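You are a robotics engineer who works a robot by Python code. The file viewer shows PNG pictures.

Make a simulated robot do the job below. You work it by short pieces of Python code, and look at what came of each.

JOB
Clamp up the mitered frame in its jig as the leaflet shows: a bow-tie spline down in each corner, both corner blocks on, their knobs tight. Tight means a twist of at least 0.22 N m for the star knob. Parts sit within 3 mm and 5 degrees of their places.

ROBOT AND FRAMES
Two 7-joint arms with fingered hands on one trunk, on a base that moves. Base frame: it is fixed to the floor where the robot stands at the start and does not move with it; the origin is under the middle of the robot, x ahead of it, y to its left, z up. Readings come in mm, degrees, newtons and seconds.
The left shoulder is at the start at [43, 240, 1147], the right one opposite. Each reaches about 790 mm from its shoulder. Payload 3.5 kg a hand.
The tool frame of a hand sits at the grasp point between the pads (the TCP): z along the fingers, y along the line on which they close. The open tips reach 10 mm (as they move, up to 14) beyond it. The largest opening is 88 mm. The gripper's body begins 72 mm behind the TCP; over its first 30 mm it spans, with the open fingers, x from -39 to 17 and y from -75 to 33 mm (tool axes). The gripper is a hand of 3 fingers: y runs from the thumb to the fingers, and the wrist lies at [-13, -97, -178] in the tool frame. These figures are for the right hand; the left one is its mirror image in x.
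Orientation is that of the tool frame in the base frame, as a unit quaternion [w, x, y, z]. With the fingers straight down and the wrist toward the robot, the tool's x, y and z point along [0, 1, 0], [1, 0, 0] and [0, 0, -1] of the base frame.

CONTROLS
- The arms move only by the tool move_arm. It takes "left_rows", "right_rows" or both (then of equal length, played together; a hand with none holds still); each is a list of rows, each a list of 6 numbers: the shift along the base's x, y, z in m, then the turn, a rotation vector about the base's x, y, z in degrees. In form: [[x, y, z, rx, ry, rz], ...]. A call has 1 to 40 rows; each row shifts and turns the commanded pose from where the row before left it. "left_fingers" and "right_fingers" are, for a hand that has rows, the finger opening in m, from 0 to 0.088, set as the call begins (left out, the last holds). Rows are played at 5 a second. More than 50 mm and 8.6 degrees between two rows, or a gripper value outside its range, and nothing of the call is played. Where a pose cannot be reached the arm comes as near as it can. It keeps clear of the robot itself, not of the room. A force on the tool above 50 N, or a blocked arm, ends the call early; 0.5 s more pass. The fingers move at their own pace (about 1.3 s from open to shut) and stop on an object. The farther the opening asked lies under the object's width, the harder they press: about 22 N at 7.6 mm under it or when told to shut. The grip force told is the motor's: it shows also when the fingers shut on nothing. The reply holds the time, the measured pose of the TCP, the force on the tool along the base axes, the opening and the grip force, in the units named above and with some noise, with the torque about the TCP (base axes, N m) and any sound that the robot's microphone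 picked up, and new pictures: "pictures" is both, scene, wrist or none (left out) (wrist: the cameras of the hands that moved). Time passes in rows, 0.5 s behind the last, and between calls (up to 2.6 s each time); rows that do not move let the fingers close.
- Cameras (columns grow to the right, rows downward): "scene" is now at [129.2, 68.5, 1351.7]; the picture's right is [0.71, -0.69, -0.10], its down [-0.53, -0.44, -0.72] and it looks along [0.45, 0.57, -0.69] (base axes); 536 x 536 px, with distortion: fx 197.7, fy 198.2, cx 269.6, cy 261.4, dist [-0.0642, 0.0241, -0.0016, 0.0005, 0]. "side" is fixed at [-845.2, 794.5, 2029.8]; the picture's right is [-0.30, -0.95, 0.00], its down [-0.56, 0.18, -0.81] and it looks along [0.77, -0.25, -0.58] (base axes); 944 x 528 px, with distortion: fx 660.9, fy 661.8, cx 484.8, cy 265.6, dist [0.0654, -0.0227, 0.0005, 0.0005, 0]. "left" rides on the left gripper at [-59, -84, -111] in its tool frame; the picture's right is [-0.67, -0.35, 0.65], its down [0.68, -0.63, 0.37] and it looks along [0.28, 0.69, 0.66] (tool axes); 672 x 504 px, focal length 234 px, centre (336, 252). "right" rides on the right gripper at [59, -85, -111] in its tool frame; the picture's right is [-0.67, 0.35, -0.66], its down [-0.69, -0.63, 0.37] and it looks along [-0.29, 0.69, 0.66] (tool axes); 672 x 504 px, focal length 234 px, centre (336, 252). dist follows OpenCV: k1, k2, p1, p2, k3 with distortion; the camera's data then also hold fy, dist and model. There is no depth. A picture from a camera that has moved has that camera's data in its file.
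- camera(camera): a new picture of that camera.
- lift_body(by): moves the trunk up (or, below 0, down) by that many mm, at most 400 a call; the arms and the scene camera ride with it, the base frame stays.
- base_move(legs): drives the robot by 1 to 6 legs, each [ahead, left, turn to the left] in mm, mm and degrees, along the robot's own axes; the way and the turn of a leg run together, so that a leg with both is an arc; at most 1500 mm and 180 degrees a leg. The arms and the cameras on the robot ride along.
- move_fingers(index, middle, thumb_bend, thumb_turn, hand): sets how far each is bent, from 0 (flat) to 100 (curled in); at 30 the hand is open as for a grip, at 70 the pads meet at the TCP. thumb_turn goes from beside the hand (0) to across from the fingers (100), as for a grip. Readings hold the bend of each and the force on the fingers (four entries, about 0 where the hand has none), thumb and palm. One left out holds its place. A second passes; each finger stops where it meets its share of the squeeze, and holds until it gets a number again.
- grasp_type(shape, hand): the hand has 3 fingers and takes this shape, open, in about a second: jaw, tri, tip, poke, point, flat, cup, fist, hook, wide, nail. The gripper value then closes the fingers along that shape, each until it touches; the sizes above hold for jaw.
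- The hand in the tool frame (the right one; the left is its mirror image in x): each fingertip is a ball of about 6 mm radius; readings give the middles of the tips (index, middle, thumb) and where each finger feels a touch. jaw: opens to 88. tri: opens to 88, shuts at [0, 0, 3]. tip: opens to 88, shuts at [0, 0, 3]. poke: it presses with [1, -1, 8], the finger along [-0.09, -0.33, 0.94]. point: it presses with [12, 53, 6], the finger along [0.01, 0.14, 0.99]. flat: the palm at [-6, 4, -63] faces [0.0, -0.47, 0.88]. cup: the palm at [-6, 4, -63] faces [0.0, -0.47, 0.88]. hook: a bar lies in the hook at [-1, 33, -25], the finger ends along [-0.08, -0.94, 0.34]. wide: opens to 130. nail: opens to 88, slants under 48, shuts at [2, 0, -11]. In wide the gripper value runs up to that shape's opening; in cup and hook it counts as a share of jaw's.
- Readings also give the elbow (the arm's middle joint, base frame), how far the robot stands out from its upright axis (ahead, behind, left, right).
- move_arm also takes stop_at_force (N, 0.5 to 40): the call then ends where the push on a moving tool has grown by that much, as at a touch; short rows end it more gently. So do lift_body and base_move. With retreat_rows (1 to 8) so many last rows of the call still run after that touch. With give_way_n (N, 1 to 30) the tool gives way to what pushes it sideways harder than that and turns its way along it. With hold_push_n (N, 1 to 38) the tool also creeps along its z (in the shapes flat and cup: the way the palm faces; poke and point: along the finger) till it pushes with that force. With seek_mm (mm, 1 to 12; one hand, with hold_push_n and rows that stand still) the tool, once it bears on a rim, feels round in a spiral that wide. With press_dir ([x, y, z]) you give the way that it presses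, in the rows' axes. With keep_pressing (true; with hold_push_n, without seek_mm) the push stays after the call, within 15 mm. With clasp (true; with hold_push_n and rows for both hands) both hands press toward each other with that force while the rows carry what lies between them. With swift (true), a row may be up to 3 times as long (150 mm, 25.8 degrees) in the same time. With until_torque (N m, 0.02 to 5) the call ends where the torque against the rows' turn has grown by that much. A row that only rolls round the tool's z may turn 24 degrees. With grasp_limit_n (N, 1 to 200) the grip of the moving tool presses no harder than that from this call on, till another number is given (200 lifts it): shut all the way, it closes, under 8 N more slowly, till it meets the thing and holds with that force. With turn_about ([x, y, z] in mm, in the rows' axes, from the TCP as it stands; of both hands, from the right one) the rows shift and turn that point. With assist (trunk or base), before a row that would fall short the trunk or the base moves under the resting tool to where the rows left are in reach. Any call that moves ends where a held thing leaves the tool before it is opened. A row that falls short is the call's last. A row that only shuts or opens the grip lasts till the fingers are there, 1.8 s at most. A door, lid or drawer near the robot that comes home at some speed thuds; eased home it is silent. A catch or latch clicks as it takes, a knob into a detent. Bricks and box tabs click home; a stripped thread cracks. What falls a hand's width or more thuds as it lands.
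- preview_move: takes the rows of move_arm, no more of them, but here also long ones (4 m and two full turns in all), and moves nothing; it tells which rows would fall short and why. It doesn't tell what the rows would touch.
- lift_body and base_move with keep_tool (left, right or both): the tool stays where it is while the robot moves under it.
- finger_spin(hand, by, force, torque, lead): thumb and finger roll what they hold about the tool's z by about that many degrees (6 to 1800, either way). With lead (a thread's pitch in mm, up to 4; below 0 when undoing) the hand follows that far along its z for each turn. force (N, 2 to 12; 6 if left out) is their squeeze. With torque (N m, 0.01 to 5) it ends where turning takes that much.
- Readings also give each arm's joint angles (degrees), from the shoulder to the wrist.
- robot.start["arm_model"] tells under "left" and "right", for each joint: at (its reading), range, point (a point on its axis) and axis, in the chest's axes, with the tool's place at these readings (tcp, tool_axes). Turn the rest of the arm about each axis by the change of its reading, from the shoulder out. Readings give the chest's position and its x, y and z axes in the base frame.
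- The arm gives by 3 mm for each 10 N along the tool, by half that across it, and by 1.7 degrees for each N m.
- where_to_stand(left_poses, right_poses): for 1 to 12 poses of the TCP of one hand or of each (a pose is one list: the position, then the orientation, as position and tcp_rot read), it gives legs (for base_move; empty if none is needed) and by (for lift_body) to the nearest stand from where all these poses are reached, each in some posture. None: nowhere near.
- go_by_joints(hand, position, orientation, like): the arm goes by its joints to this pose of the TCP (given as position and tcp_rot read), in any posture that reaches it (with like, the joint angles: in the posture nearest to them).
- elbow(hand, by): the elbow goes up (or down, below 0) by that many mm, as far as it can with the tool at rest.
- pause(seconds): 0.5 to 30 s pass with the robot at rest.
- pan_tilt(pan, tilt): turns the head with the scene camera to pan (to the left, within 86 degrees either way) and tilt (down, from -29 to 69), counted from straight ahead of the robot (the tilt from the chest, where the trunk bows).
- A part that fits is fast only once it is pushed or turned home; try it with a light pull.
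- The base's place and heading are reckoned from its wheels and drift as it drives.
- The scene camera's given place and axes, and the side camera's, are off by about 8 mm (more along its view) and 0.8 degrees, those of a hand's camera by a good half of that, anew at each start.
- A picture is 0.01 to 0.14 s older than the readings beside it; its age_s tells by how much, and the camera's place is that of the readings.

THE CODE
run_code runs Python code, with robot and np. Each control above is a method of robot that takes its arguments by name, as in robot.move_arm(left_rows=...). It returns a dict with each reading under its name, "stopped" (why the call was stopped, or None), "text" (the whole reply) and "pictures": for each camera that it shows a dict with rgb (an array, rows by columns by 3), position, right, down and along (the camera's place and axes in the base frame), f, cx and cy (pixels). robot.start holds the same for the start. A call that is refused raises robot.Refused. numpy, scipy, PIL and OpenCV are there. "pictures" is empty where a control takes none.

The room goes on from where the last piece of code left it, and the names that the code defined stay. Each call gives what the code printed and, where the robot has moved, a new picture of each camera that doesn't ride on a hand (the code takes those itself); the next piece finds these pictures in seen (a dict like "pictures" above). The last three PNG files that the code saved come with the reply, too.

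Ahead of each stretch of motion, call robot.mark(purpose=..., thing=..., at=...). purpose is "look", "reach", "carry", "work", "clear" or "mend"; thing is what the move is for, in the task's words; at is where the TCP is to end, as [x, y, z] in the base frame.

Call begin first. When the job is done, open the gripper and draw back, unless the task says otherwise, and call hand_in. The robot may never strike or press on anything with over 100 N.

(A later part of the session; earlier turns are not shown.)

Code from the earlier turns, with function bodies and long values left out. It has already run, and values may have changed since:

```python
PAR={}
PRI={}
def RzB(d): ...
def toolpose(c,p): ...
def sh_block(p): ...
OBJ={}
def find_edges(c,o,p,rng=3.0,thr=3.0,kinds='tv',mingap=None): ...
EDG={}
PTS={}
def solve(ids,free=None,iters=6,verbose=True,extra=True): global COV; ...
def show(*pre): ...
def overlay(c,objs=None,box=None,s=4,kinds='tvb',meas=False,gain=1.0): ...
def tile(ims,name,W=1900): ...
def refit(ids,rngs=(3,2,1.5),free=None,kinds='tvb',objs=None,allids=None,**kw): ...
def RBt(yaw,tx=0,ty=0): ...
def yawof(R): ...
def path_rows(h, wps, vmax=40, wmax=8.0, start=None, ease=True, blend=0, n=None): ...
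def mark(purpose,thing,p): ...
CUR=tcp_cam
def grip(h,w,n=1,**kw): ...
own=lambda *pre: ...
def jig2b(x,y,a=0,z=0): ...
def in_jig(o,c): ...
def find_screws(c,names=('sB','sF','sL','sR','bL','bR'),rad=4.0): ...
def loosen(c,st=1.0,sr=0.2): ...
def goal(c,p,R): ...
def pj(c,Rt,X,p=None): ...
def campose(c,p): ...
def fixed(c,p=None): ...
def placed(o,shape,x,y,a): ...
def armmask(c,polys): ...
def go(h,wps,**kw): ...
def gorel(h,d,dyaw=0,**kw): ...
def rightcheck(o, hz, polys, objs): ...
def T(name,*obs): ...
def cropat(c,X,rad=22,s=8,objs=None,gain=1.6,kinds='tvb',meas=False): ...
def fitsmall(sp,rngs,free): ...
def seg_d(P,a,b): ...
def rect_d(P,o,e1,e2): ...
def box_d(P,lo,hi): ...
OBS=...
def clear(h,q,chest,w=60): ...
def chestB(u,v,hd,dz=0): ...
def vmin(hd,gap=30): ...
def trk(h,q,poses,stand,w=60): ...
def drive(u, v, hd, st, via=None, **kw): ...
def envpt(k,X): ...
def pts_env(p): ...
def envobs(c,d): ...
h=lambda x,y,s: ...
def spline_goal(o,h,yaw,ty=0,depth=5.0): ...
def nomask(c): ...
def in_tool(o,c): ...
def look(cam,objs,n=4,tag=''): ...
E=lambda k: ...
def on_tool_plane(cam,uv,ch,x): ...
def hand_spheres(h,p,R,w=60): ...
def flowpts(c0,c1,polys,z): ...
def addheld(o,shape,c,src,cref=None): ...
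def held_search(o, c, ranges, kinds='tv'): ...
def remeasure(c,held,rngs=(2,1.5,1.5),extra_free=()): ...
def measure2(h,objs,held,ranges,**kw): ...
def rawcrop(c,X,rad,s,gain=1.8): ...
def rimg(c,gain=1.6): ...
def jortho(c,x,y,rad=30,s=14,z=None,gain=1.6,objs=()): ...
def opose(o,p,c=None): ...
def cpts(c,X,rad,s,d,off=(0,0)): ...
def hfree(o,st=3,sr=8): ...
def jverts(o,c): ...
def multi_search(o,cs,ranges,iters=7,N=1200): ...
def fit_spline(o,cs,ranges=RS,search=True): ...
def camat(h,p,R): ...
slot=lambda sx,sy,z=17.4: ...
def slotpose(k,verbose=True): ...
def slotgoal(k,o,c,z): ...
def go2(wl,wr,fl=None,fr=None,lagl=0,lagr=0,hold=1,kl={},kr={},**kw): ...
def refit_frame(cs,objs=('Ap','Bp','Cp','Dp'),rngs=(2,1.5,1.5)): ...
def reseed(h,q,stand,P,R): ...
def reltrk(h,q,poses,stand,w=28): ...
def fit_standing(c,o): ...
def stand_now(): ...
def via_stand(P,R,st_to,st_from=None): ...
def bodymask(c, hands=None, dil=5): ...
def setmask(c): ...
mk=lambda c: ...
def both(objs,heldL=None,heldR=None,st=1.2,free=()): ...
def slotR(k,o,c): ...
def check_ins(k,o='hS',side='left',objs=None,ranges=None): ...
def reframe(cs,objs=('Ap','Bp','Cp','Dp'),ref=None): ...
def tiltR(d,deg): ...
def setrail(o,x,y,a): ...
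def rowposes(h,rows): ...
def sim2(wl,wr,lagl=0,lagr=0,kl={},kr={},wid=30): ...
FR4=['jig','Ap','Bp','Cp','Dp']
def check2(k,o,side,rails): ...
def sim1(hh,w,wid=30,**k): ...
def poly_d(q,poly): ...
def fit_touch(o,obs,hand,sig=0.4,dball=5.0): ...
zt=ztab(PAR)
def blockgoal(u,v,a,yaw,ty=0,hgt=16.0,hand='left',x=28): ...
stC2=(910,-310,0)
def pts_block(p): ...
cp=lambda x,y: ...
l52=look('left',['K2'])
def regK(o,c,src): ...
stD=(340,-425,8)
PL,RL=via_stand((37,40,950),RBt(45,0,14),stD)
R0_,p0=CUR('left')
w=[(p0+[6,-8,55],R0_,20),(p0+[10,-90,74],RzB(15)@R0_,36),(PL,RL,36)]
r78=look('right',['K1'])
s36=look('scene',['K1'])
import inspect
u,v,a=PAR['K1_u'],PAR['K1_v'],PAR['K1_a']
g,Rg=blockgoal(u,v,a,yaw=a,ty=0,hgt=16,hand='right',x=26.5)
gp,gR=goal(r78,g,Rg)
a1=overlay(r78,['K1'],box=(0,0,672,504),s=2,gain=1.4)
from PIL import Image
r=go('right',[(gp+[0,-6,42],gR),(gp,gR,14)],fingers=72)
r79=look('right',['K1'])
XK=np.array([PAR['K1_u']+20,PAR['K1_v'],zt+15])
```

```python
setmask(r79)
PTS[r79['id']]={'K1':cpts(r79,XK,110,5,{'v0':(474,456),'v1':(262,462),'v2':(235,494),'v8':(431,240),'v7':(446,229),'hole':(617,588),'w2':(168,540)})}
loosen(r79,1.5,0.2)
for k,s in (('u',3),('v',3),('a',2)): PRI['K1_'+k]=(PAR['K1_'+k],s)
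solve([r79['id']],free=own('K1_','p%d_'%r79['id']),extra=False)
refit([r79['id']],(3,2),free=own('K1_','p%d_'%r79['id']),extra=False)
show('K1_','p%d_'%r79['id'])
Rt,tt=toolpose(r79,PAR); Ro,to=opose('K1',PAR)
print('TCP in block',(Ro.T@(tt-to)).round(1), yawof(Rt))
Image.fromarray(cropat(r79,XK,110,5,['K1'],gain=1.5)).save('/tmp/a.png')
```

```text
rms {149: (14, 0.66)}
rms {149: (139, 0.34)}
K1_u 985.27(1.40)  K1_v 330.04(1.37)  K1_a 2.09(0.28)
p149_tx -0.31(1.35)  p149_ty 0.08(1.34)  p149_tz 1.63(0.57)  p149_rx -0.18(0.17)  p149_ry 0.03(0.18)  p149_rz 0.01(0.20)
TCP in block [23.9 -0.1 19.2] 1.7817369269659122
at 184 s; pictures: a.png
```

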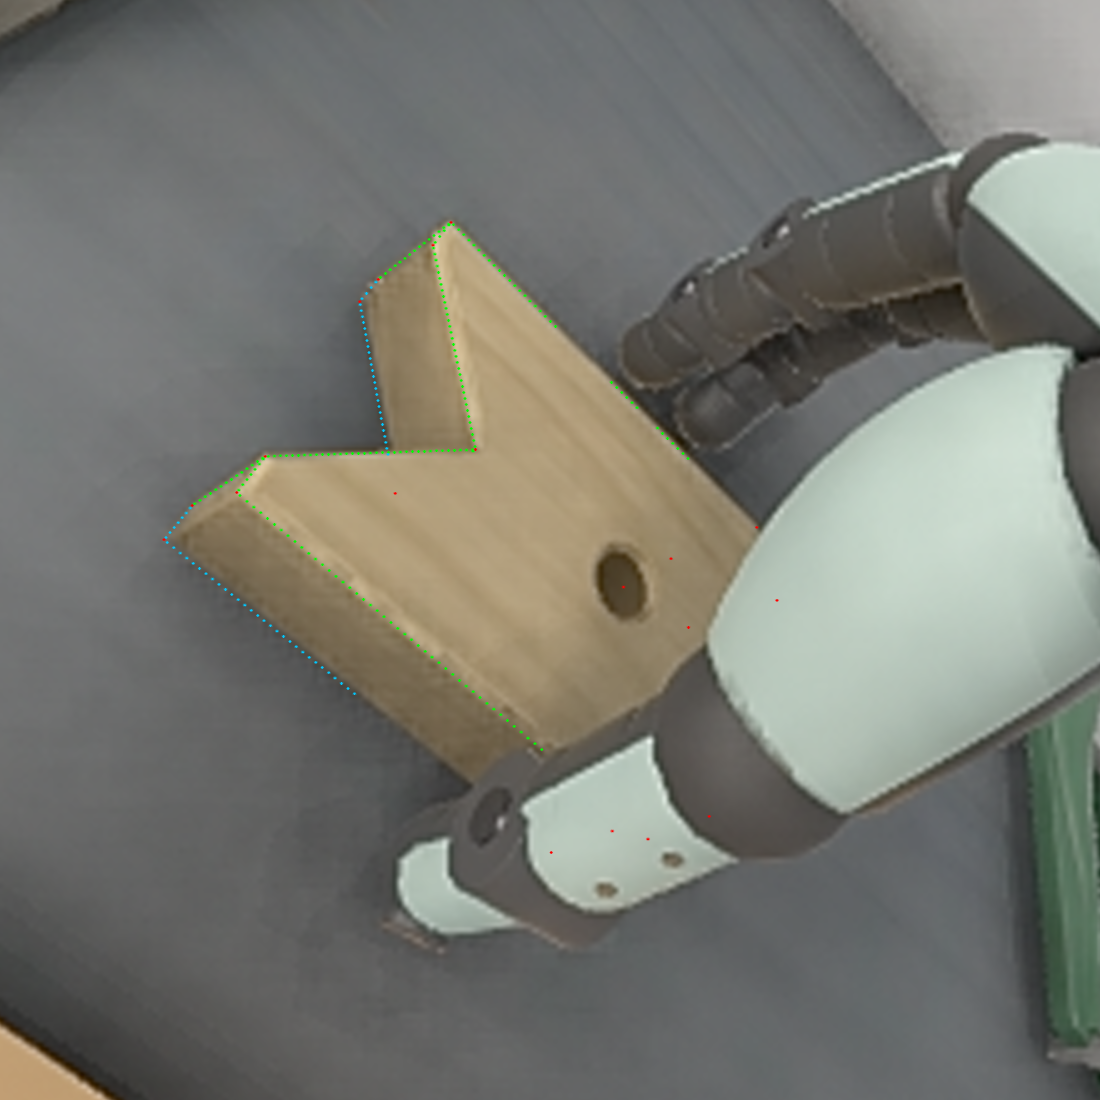

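```python
mark('reach','corner block',CUR('right')[1]+[1,0,-3.3])
r=gorel('right',[1,0,-3.3],fingers=62,n=1,hold=0) if False else gorel('right',[1,0,-3.3],fingers=62,hold=0)
r=grip('right',0,n=3,grasp_limit_n=200)
r80=look('right',['K1']); setmask(r80); loosen(r80,1.5,0.2)
refit([r80['id']],(4,3,2),free=own('K1_','p%d_'%r80['id']),extra=False)
show('K1_','p%d_'%r80['id'])
Rt,tt=toolpose(r80,PAR); Ro,to=opose('K1',PAR)
print('TCP in block',(Ro.T@(tt-to)).round(1), yawof(Rt))
Image.fromarray(cropat(r80,XK,110,5,['K1'],gain=1.5)).save('/tmp/a.png')
```

```text
t 184.4 right p [1010.5  333.1  873.3] yaw 1.61 zax [-0.01 -0.  ] | cam [1010.7  331.3  873.3] 1.66 | F [ 0.3 -0.5 -0.5] T [-0.01  0.    0.02] w 58.7 g 0.0 q [  95   40 -100   77 -134   56 -120] stopped None
  >> left_touch: [[-4.2, 27.2, 2.9], [10.6, 27.8, 3.3], [0.6, -24.4, 2.7]]
  >> right joints allow a turn about the tool's z of: [70.0, -30.0]
t 186.1 right p [1010.5  333.1  873.3] yaw 1.61 zax [-0. -0.] | cam [1010.6  331.3  873.3] 1.66 | F [-0.6 -0.3  0. ] T [ 0.02 -0.03  0.  ] w 42.2 g 21.5 q [  95   40 -100   77 -134   56 -120] stopped None
  >> left_mean force: [-0.06, 0.01, -0.62]
  >> left_touch: [[-5.6, 26.6, 3.3], [9.3, 26.7, 2.6], [-0.5, -25.5, 3.2]]
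  >> right_mean force: [-0.02, -0.13, -0.2]
  >> right_touch: [[3.9, 25.0, 3.2], [-9.7, 23.6, 3.2], [0.1, -27.3, 3.4]]
  >> right joints allow a turn about the tool's z of: [70.0, -30.0]
  tips [[4.4, 28.0, 3.0], [-11.4, 27.9, 3.8], [0.3, -30.9, 3.0]] ff [13.4, 8.0, 0.0, 0.0, 21.2, 0.1]
rms {150: (121, 0.22)}
K1_u 984.50(1.40)  K1_v 330.08(1.37)  K1_a 0.62(0.30)
p150_tx -0.12(1.35)  p150_ty 0.07(1.34)  p150_tz 2.33(0.60)  p150_rx -0.11(0.18)  p150_ry 0.04(0.19)  p150_rz 0.02(0.20)
TCP in block [25.9  0.8 15. ] 1.675143165001514
at 186 s; pictures: scene, side, a.png
```

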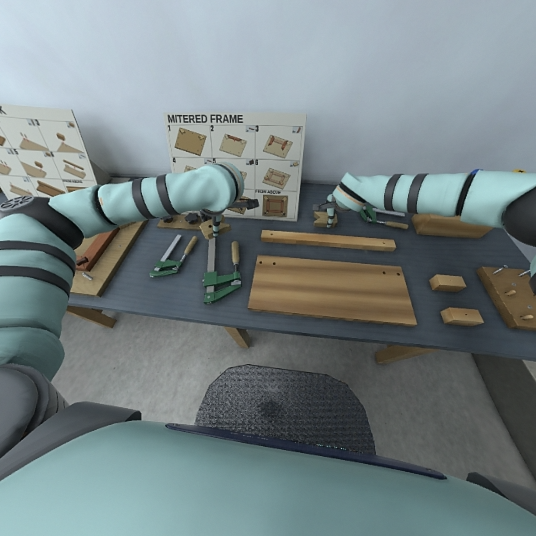

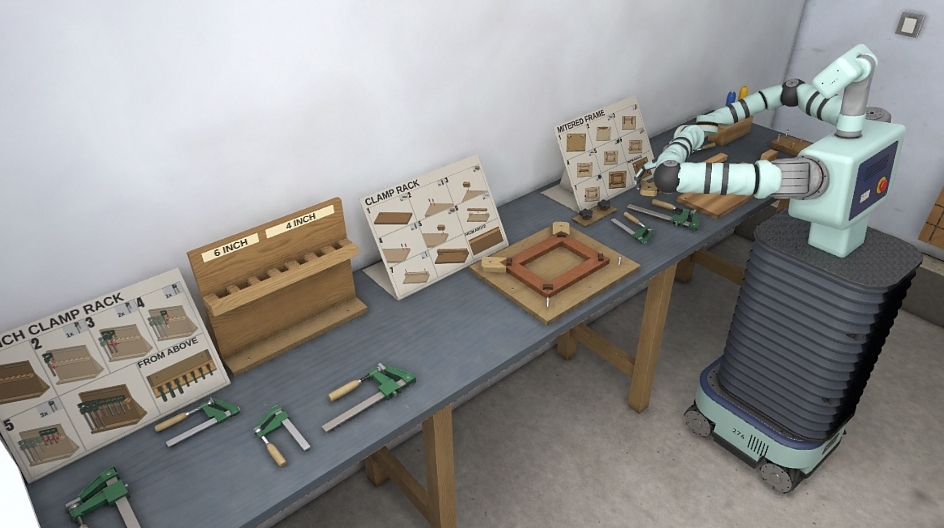

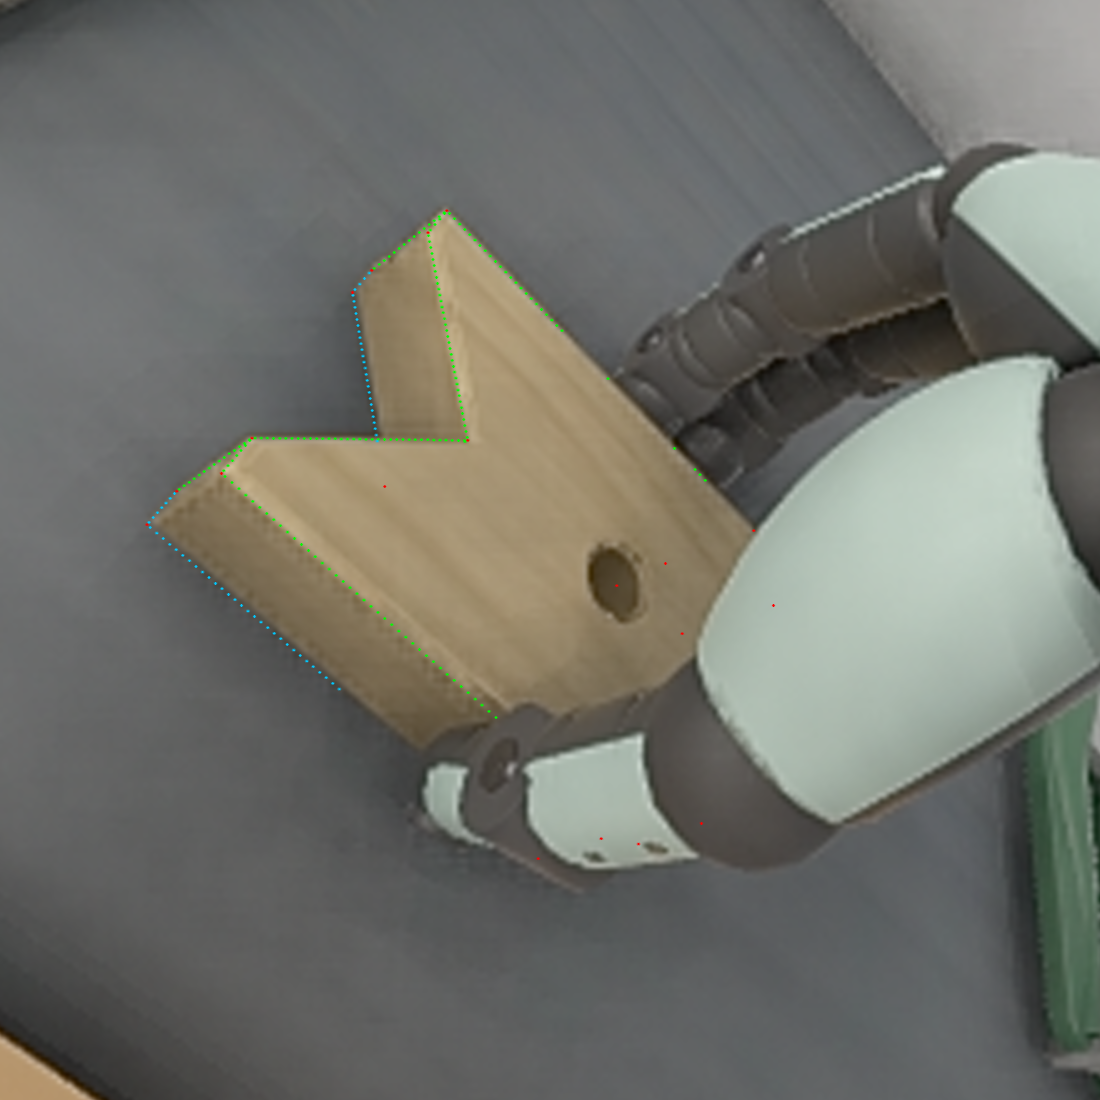

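```python
regK('hK1',r80,'K1'); show('hK1_')
stD=(340,-425,8)
Rs,ps=jig2b(150.3,-119.7,0,0); print(ps)
PD=np.array([ps[0],ps[1],947.]); RD=RBt(-45,0,0)
Pc,Rc_=via_stand(PD,RD,stD); print(Pc,yawof(Rc_),stand_now())
R0,p0=CUR('right')
w=[(p0+[0,0,25],R0,14),(p0+[-3,-40,70],RzB(-8)@R0),(Pc,Rc_)]
sim2([(CUR('left')[1],CUR('left')[0])],w,wid=52)
pv=robot.preview_move(right_rows=path_rows('right',w)); print(pv['text'][:800])
print(vmin(0),vmin(8))
```

```text
hK1_u 25.83(0.00)  hK1_v -0.28(0.00)  hK1_z 15.10(0.00)  hK1_a -178.94(0.00)  hK1_rx -0.13(0.00)  hK1_ry -0.17(0.00)
[337.23  38.77 876.89]
[971.42 147.24 947.  ] -52.87866937934371 (np.float64(910.5993813546953), np.float64(-312.53032831536984), 0.12133062065628786)
rows 11 hand gap [126, 122, 111, 95, 78, 62, 48, 37, 29, 24, 23] obstacles 84 end [673. 192. 948.] [971. 147. 947.]
every row is in reach
right fingertips at the last pose, as now bent (base frame): [[936.0, -612.0, 944.0], [930.0, -625.0, 943.0], [883.0, -588.0, 944.0]]
-260.0 -270.69597600982115
at 186 s; pictures: scene, side
```

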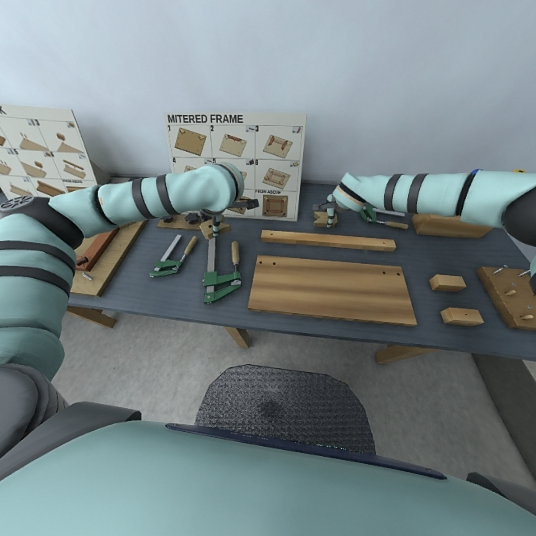

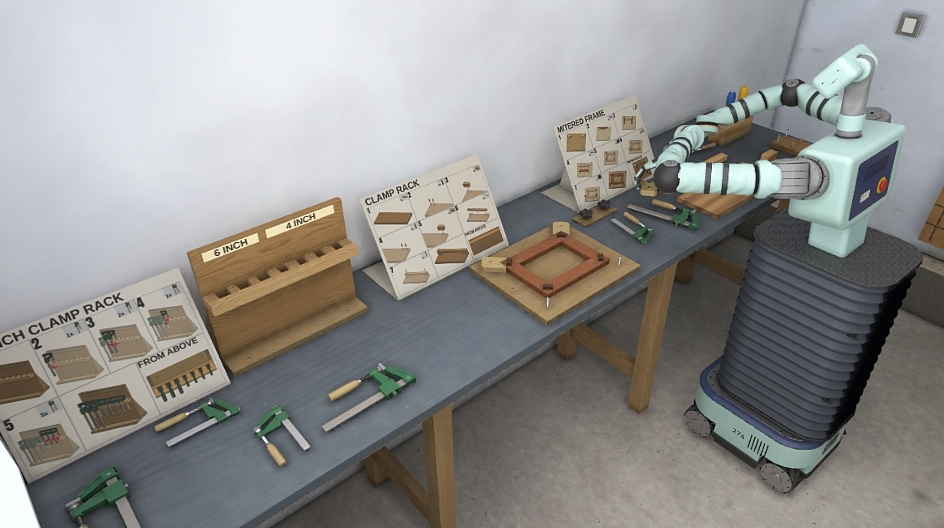

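```python
PD=np.array([ps[0]+22,ps[1]+4,947.])
Pc,Rc_=via_stand(PD,RD,stD)
w=[(p0+[0,0,25],R0,14),(p0+[-2,-40,70],RzB(-8)@R0),(Pc,Rc_)]
mark('carry','corner block',Pc)
r=go('right',w,hold=0)
print(r['left_width'],r['right_width'],r['right_touch'])
```

```text
t 188.7 right p [993.3 149.8 946.4] yaw -52.63 zax [-0.  0.] | cam [993.1 148.3 947.7] -52.78 | F [ 0.3  1.2 -0.2] T [-0.03 -0.01 -0.01] w 42.1 g 22.1 q [ 115   38 -102  111 -136  113  -69] stopped None
  >> left_touch: [[-5.3, 27.1, 2.8], [8.3, 27.1, 3.1], [0.1, -25.1, 3.1]]
  >> right_touch: [[4.6, 24.3, 3.2], [-9.1, 23.8, 4.5], [-0.2, -27.9, 2.7]]
  >> right joints allow a turn about the tool's z of: [260.0, -110.0]
41.2 42.1 [[4.6, 24.3, 3.2], [-9.1, 23.8, 4.5], [-0.2, -27.9, 2.7]]
at 189 s; pictures: scene, side
```

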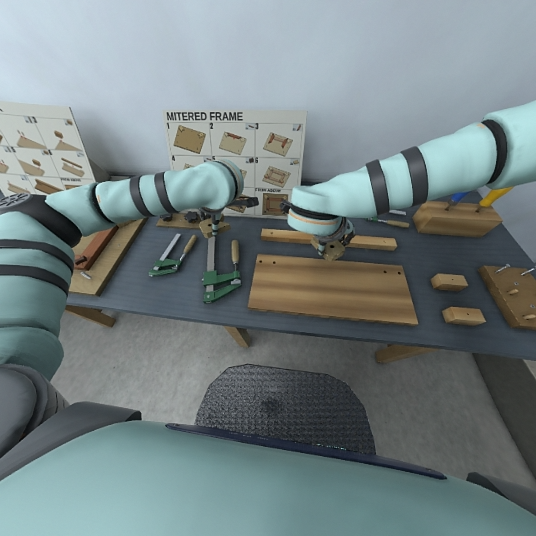

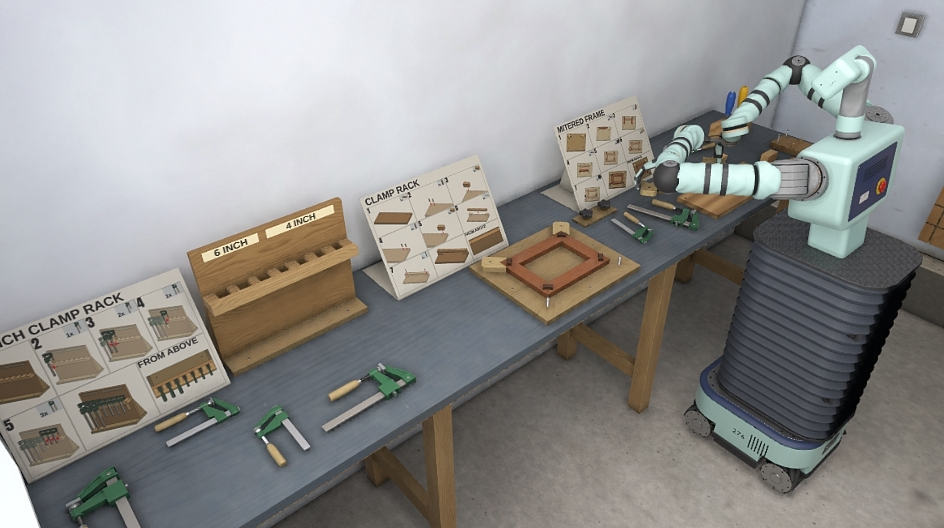

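```python
mark('carry','corner blocks',PD)
r=drive(stD[0],stD[1],stD[2],9,via=[(820,-360,1)])
print(stand_now()); print(CUR('left')[1],CUR('right')[1])
s9=look('scene',FR4); l81=look('left',FR4+['hK2']); r81=look('right',FR4+['hK1'])
Image.fromarray(overlay(l81,FR4+['hK2'],box=(0,0,672,504),s=2,gain=1.4)).save('/tmp/a.png')
Image.fromarray(overlay(r81,FR4+['hK1'],box=(0,0,672,504),s=2,gain=1.4)).save('/tmp/b.png')
```

```text
legs [[-46.6, 91.1, 0.9], [-27.2, 483.9, 7.0]]
t 192.4 stopped None base [126.6, -265.4, 33.0] [ 344.76 -441.8 ]
  >> left_touch: [[-4.8, 27.5, 2.9], [8.9, 26.7, 3.1], [-0.5, -25.6, 2.7]]
  >> right_touch: [[4.6, 24.9, 2.1], [-9.4, 25.0, 4.2], [-0.1, -27.8, 3.7]]
(np.float64(340.906095744918), np.float64(-426.8760336616431), 8.621330620656288)
[ 34.19  38.03 946.79] [358.83  43.6  947.21]
at 192 s; pictures: scene, side, a.png, b.png
```

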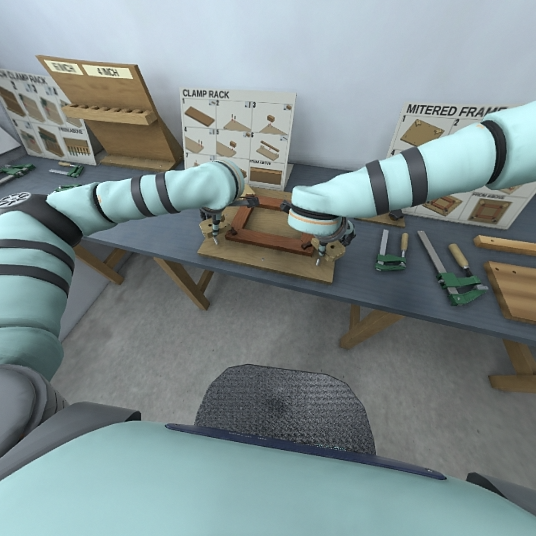

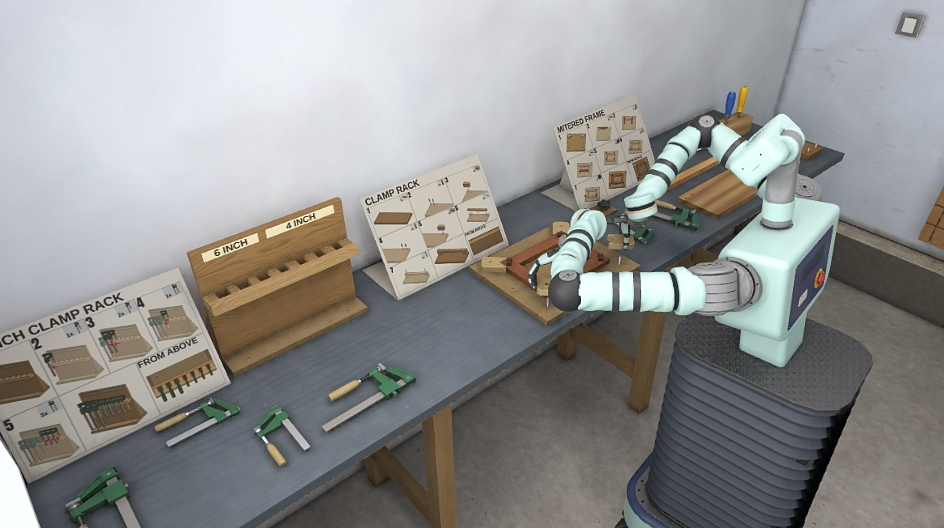

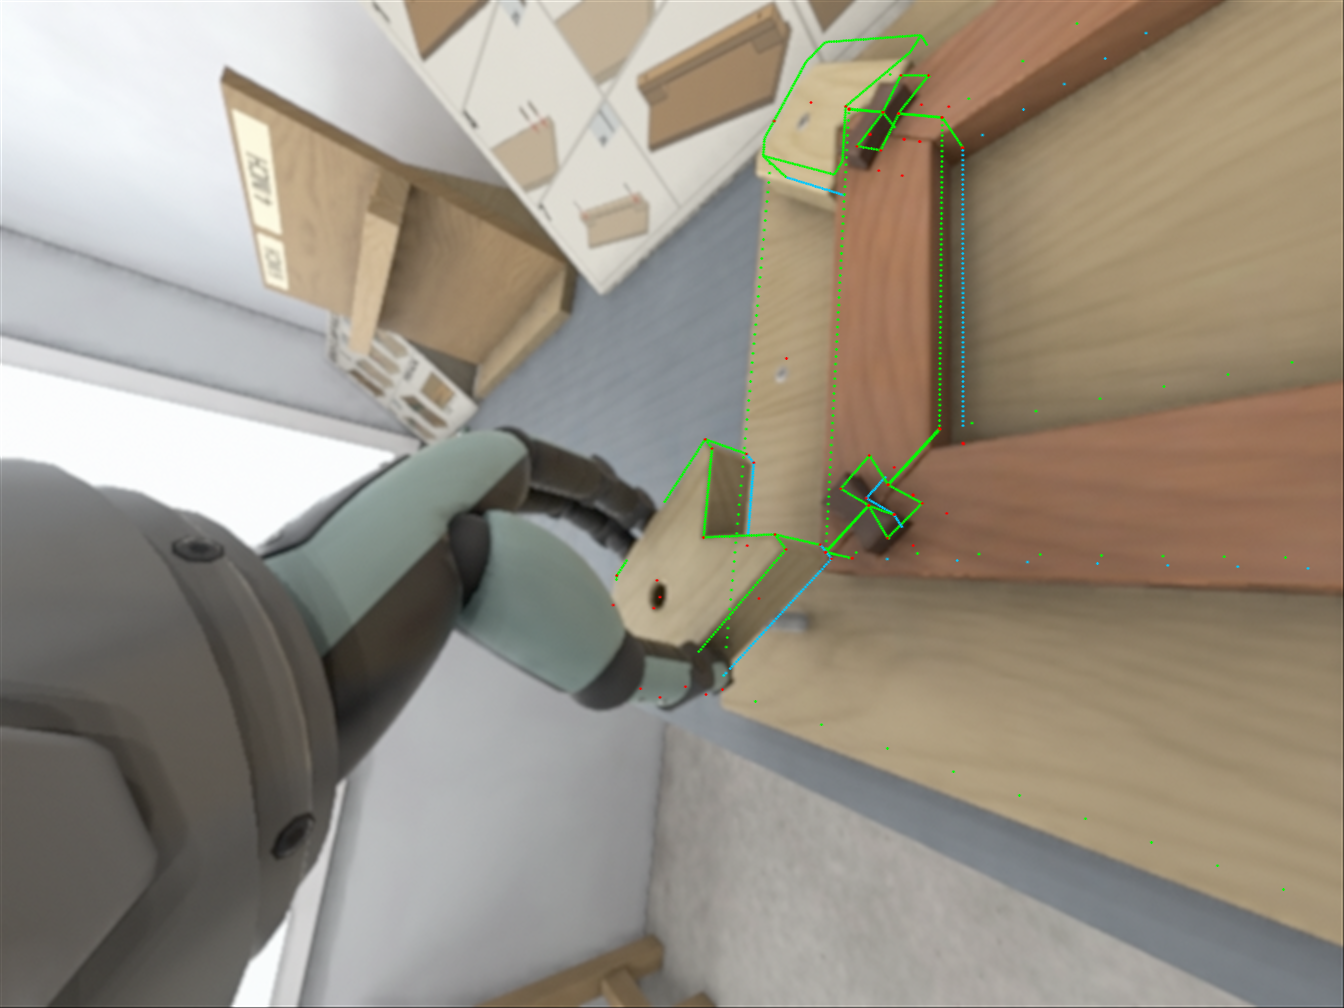

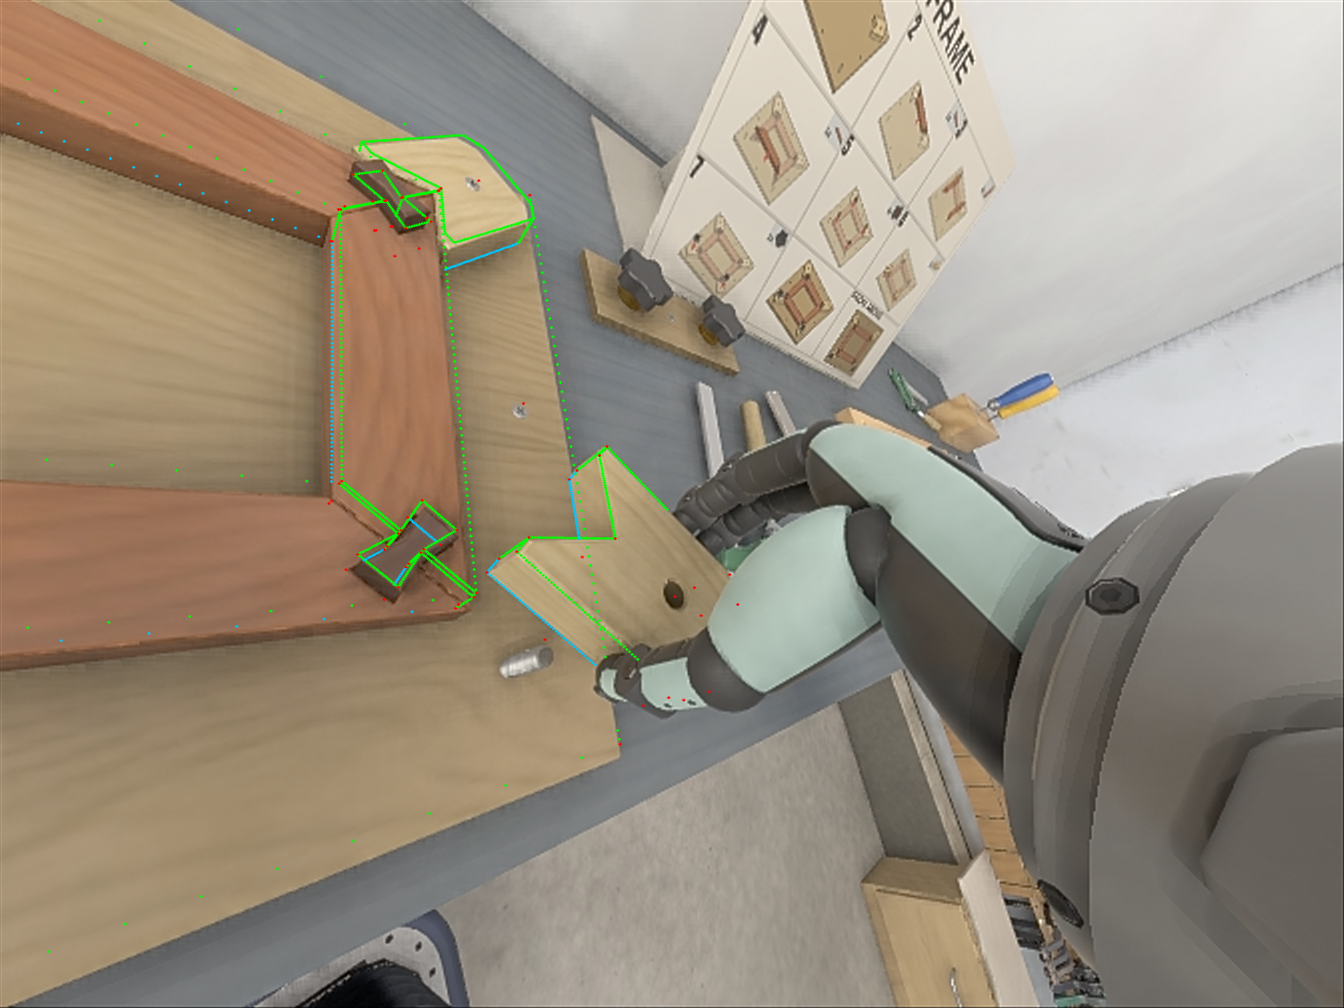

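```python
pj_=OBJ['jig']['pts'](PAR); print({k:np.round(v,1).tolist() for k,v in pj_.items()})
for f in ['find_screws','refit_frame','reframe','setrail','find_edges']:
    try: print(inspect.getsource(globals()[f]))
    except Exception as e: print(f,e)
```

```text
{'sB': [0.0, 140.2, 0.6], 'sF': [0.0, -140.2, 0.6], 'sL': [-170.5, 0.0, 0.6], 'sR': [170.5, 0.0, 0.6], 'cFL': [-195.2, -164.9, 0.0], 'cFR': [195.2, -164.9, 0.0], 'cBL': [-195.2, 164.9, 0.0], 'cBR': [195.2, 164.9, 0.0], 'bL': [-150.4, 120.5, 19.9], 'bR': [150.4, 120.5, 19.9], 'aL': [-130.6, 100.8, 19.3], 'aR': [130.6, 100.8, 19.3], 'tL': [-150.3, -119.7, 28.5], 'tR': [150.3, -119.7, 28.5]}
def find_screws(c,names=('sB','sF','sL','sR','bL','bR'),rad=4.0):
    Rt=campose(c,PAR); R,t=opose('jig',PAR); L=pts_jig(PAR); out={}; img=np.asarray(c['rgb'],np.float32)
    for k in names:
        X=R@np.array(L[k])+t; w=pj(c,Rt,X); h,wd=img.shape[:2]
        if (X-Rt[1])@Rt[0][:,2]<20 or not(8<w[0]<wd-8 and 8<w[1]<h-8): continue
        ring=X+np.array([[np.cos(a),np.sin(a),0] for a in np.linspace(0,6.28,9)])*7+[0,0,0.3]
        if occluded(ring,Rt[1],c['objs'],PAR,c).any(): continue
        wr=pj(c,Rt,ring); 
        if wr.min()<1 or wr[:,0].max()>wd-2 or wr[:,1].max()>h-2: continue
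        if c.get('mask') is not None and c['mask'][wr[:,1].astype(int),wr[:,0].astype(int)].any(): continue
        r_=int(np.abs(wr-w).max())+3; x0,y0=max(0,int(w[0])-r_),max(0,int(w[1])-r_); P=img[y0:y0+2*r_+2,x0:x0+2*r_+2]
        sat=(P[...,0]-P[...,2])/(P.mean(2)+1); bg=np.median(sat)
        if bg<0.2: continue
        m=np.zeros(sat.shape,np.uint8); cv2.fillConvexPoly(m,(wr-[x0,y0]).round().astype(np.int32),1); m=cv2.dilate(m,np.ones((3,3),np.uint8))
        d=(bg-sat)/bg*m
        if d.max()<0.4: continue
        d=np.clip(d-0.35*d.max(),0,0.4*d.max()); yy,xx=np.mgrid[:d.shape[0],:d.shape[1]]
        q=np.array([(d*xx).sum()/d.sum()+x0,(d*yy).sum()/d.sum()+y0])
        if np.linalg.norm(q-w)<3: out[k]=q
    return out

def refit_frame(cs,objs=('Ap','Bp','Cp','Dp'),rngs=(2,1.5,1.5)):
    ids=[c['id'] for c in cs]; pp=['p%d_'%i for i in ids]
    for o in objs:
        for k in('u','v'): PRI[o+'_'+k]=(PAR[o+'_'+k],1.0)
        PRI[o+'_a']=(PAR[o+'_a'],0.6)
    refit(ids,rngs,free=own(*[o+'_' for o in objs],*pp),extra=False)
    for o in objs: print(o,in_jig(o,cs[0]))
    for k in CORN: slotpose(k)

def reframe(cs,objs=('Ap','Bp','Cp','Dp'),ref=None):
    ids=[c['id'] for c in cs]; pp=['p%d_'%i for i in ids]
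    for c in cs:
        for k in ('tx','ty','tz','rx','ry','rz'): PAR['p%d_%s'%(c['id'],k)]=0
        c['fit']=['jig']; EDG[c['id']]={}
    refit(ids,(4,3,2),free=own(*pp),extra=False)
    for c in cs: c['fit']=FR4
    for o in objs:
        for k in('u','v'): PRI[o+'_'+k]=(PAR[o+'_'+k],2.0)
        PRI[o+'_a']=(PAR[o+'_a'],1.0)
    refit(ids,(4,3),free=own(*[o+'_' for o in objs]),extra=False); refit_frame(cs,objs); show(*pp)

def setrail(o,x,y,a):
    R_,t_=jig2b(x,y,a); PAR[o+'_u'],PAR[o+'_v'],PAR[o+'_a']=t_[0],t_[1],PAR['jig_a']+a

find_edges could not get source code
at 192 s; pictures: none, as the robot has not moved
```

```python
PTS[r81['id']]={'jig':{'sR':np.array([520,412])/2-0.25,'cFR':np.array([620,752])/2-.25,'tR':np.array([545,655])/2-.25,'bR':np.array([472,184])/2-.25}}
PTS[l81['id']]={'jig':{'sL':np.array([782,375])/2-.25,'cFL':np.array([723,705])/2-.25,'bL':np.array([804,121])/2-.25}}
ids=[l81['id'],r81['id']]
for c in (l81,r81): setmask(c); loosen(c,1.0,0.2)
solve(ids,free=own('st9_'),extra=False); show('st9_')
pp=['p%d_'%i for i in ids]
for c in (l81,r81): c['fit']=['jig']
refit(ids,(4,3,2),free=own('st9_',*pp),extra=False)
for c in (l81,r81):
    sc=find_screws(c); print(sc.keys()); PTS[c['id']]={'jig':sc}
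refit(ids,(2,1.5),free=own('st9_',*pp),extra=False); show('st9_',*pp)
Image.fromarray(overlay(l81,FR4+['hK2'],box=(280,0,672,480),s=2.6,gain=1.4)).save('/tmp/a.png')
Image.fromarray(overlay(r81,FR4+['hK1'],box=(0,0,392,480),s=2.6,gain=1.4)).save('/tmp/b.png')
```

```text
rms {153: (6, 0.54), 154: (8, 0.67)}
st9_u -7.05(0.77)  st9_v 19.94(0.28)  st9_a -1.63(0.06)
rms {153: (134, 0.2), 154: (153, 0.19)}
dict_keys(['sL', 'bL'])
dict_keys(['sR', 'bR'])
rms {153: (132, 0.21), 154: (146, 0.2)}
st9_u -6.54(1.67)  st9_v 20.20(0.87)  st9_a -1.63(0.16)
p153_tx 0.31(0.81)  p153_ty -0.48(0.80)  p153_tz 0.19(0.43)  p153_rx -0.06(0.10)  p153_ry 0.14(0.12)  p153_rz -0.08(0.16)
p154_tx -0.32(0.81)  p154_ty 0.50(0.80)  p154_tz -0.14(0.46)  p154_rx -0.03(0.11)  p154_ry -0.07(0.13)  p154_rz 0.03(0.15)
at 192 s; pictures: a.png, b.png
```

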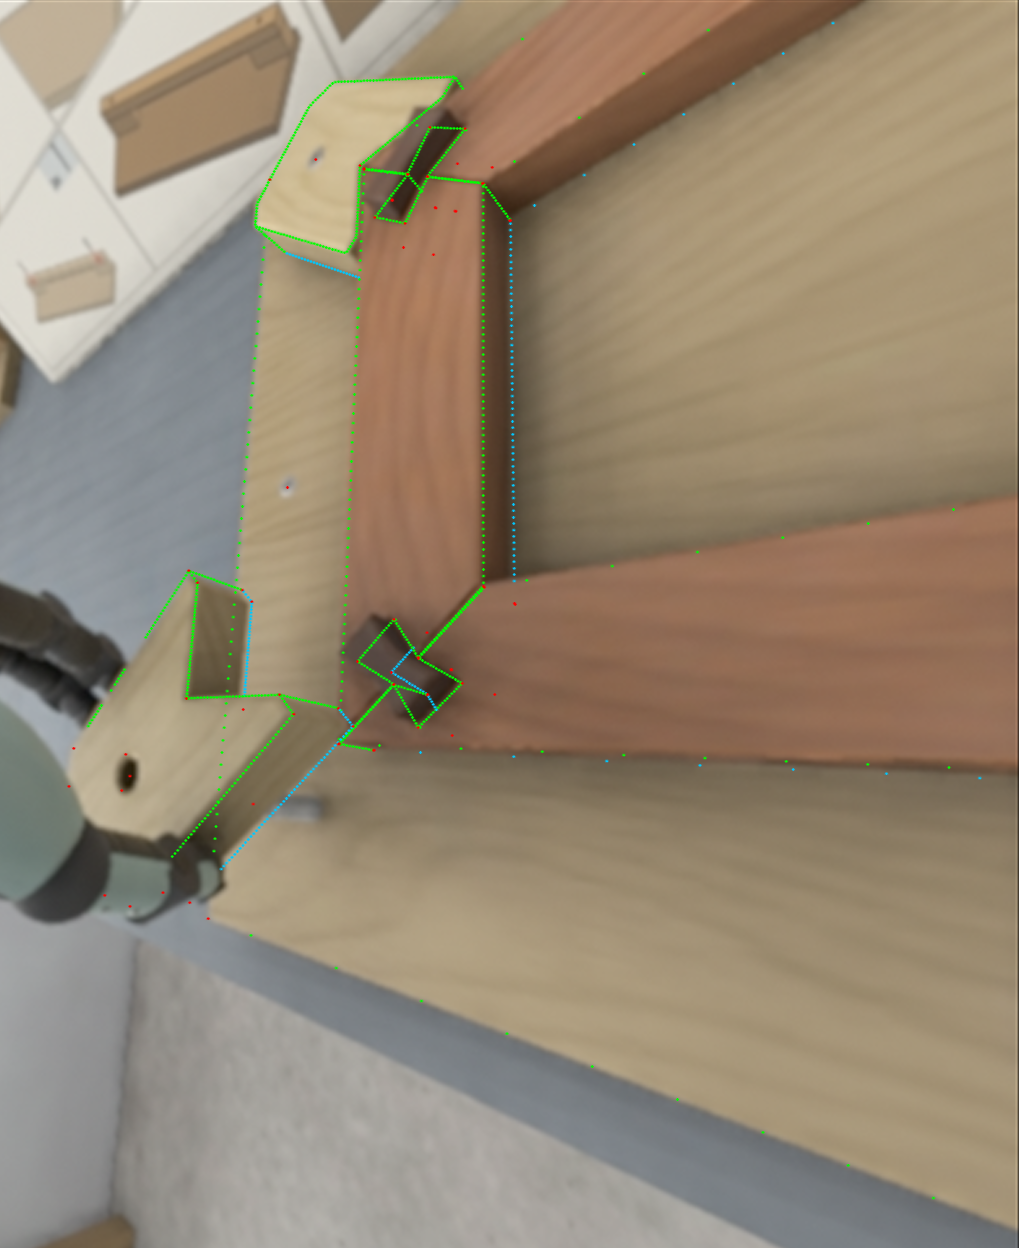

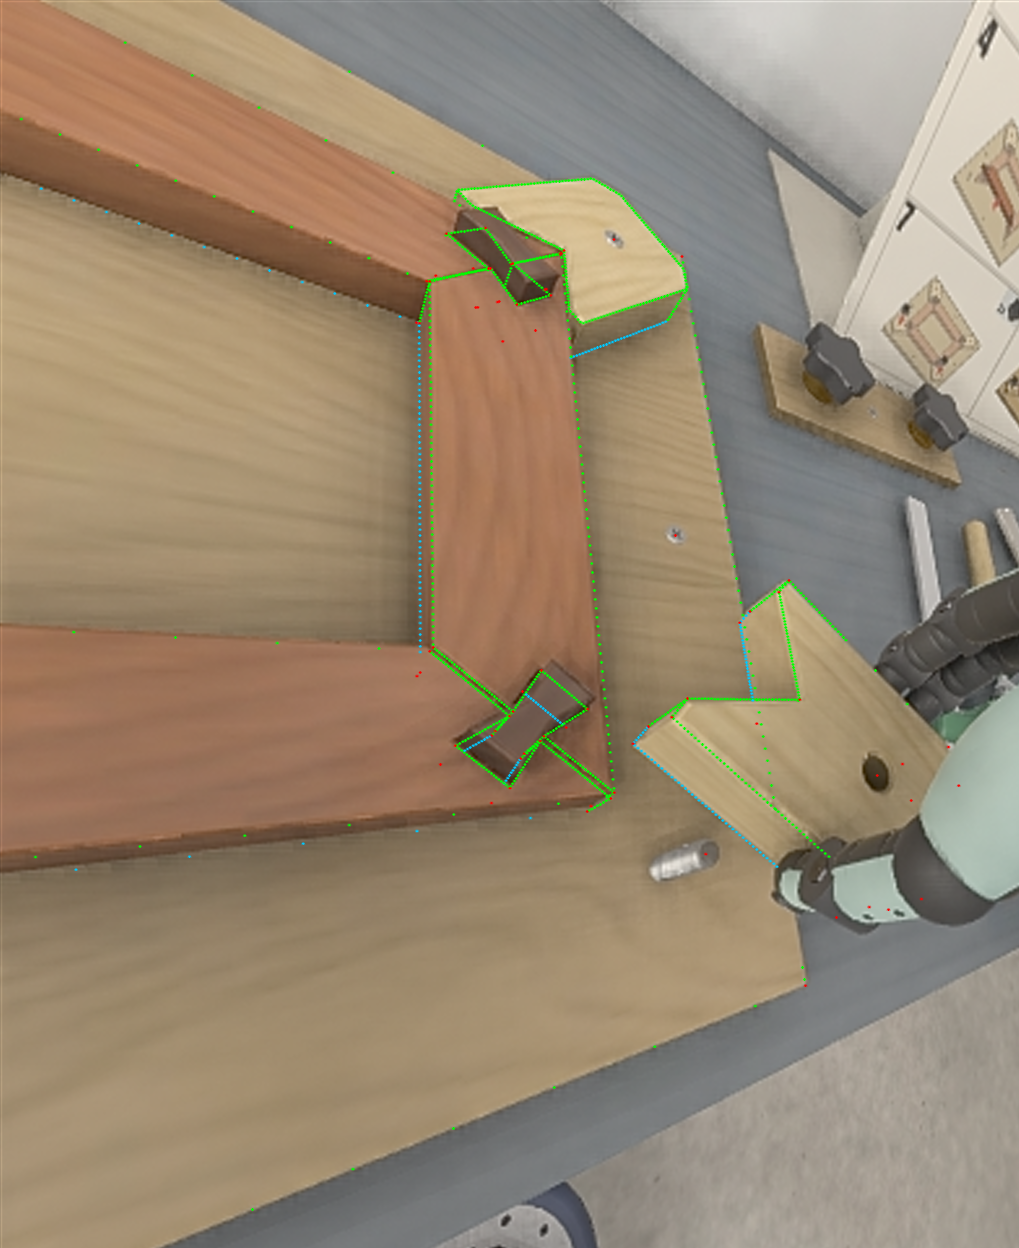

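```python
for c in (l81,r81): c['fit']=FR4
refit_frame([l81,r81],rngs=(3,2,1.5))
def corners():
    Rj,tj=opose('jig',PAR)
    for o in ['Cp','Bp','Dp']:
        R,t=opose(o,PAR); sh=OBJ[o]['shape'](PAR); P=np.vstack([s[0] for s in sh]); Q=(np.c_[P,np.zeros(len(P))]@R.T+t-tj)@Rj
        for sx in (-1,1):
            k=np.argmax(sx*Q[:,0]-Q[:,1]); 
            if sx*Q[k,0]>100: print(o,sx,Q[k,:2].round(2))
corners()
ims=[]
for c,o in ((l81,'hK2'),(r81,'hK1')):
    hfree(o,2,3)
    for rg in (3,2,1.5):
        EDG[c['id']][o]=find_edges(c,o,PAR,rng=rg,kinds='tvb',thr=2)
        solve([c['id']],free=own(o+'_'),iters=3,verbose=False,extra=False)
    show(o+'_'); print(in_jig(o,c))
    X=opose(o,PAR,c)[1]+[0,0,10]; ims.append(cropat(c,X,70,7,[o],gain=1.5))
Image.fromarray(np.hstack(ims)).save('/tmp/a.png')
ims=[cropat(l81,jig2b(-135,-104,0,15)[1],50,9,FR4,gain=1.5),cropat(r81,jig2b(135,-104,0,15)[1],50,9,FR4,gain=1.5)]
Image.fromarray(np.hstack(ims)).save('/tmp/b.png')
```

```text
rms {153: (437, 0.24), 154: (503, 0.29)}
Ap pos [ -0.76 101.01   0.  ] yaw 0.29 tilt [0. 0.]
Bp pos [131.07   1.69   0.  ] yaw -89.87 tilt [0. 0.]
Cp pos [-130.46    0.34    0.  ] yaw 90.27 tilt [0. 0.]
Dp pos [  0.55 -99.34   0.  ] yaw 179.97 tilt [0. 0.]
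FL centre [ 77.26  80.11 876.89] ang -44.2 gap 0.16 offset 0.66
FR centre [298.1   79.68 876.89] ang -134.9 gap 1.12 offset 0.25
BL centre [ 76.99 240.15 876.89] ang 44.9 gap 0.03 offset -0.13
BR centre [298.01 240.34 876.89] ang 136.5 gap 0.93 offset 1.14
Cp -1 [-129.99  -99.74]
Bp 1 [131.3  -98.39]
Dp -1 [-129.52  -99.27]
Dp 1 [130.63 -99.41]
hK2_u -28.23(0.21)  hK2_v 0.80(0.56)  hK2_z 10.08(0.58)  hK2_a 0.50(0.28)  hK2_rx 1.56(0.36)  hK2_ry -12.87(0.49)
pos [-133.85  -95.57   53.95] yaw -135.21 tilt [-0.31  2.03]
hK1_u 25.71(0.22)  hK1_v 0.80(0.51)  hK1_z 16.54(0.60)  hK1_a -180.18(0.28)  hK1_rx -1.55(0.40)  hK1_ry -0.23(0.65)
pos [155.69 -90.91  53.94] yaw -43.92 tilt [-1.42 -0.78]
at 192 s; pictures: a.png, b.png
```

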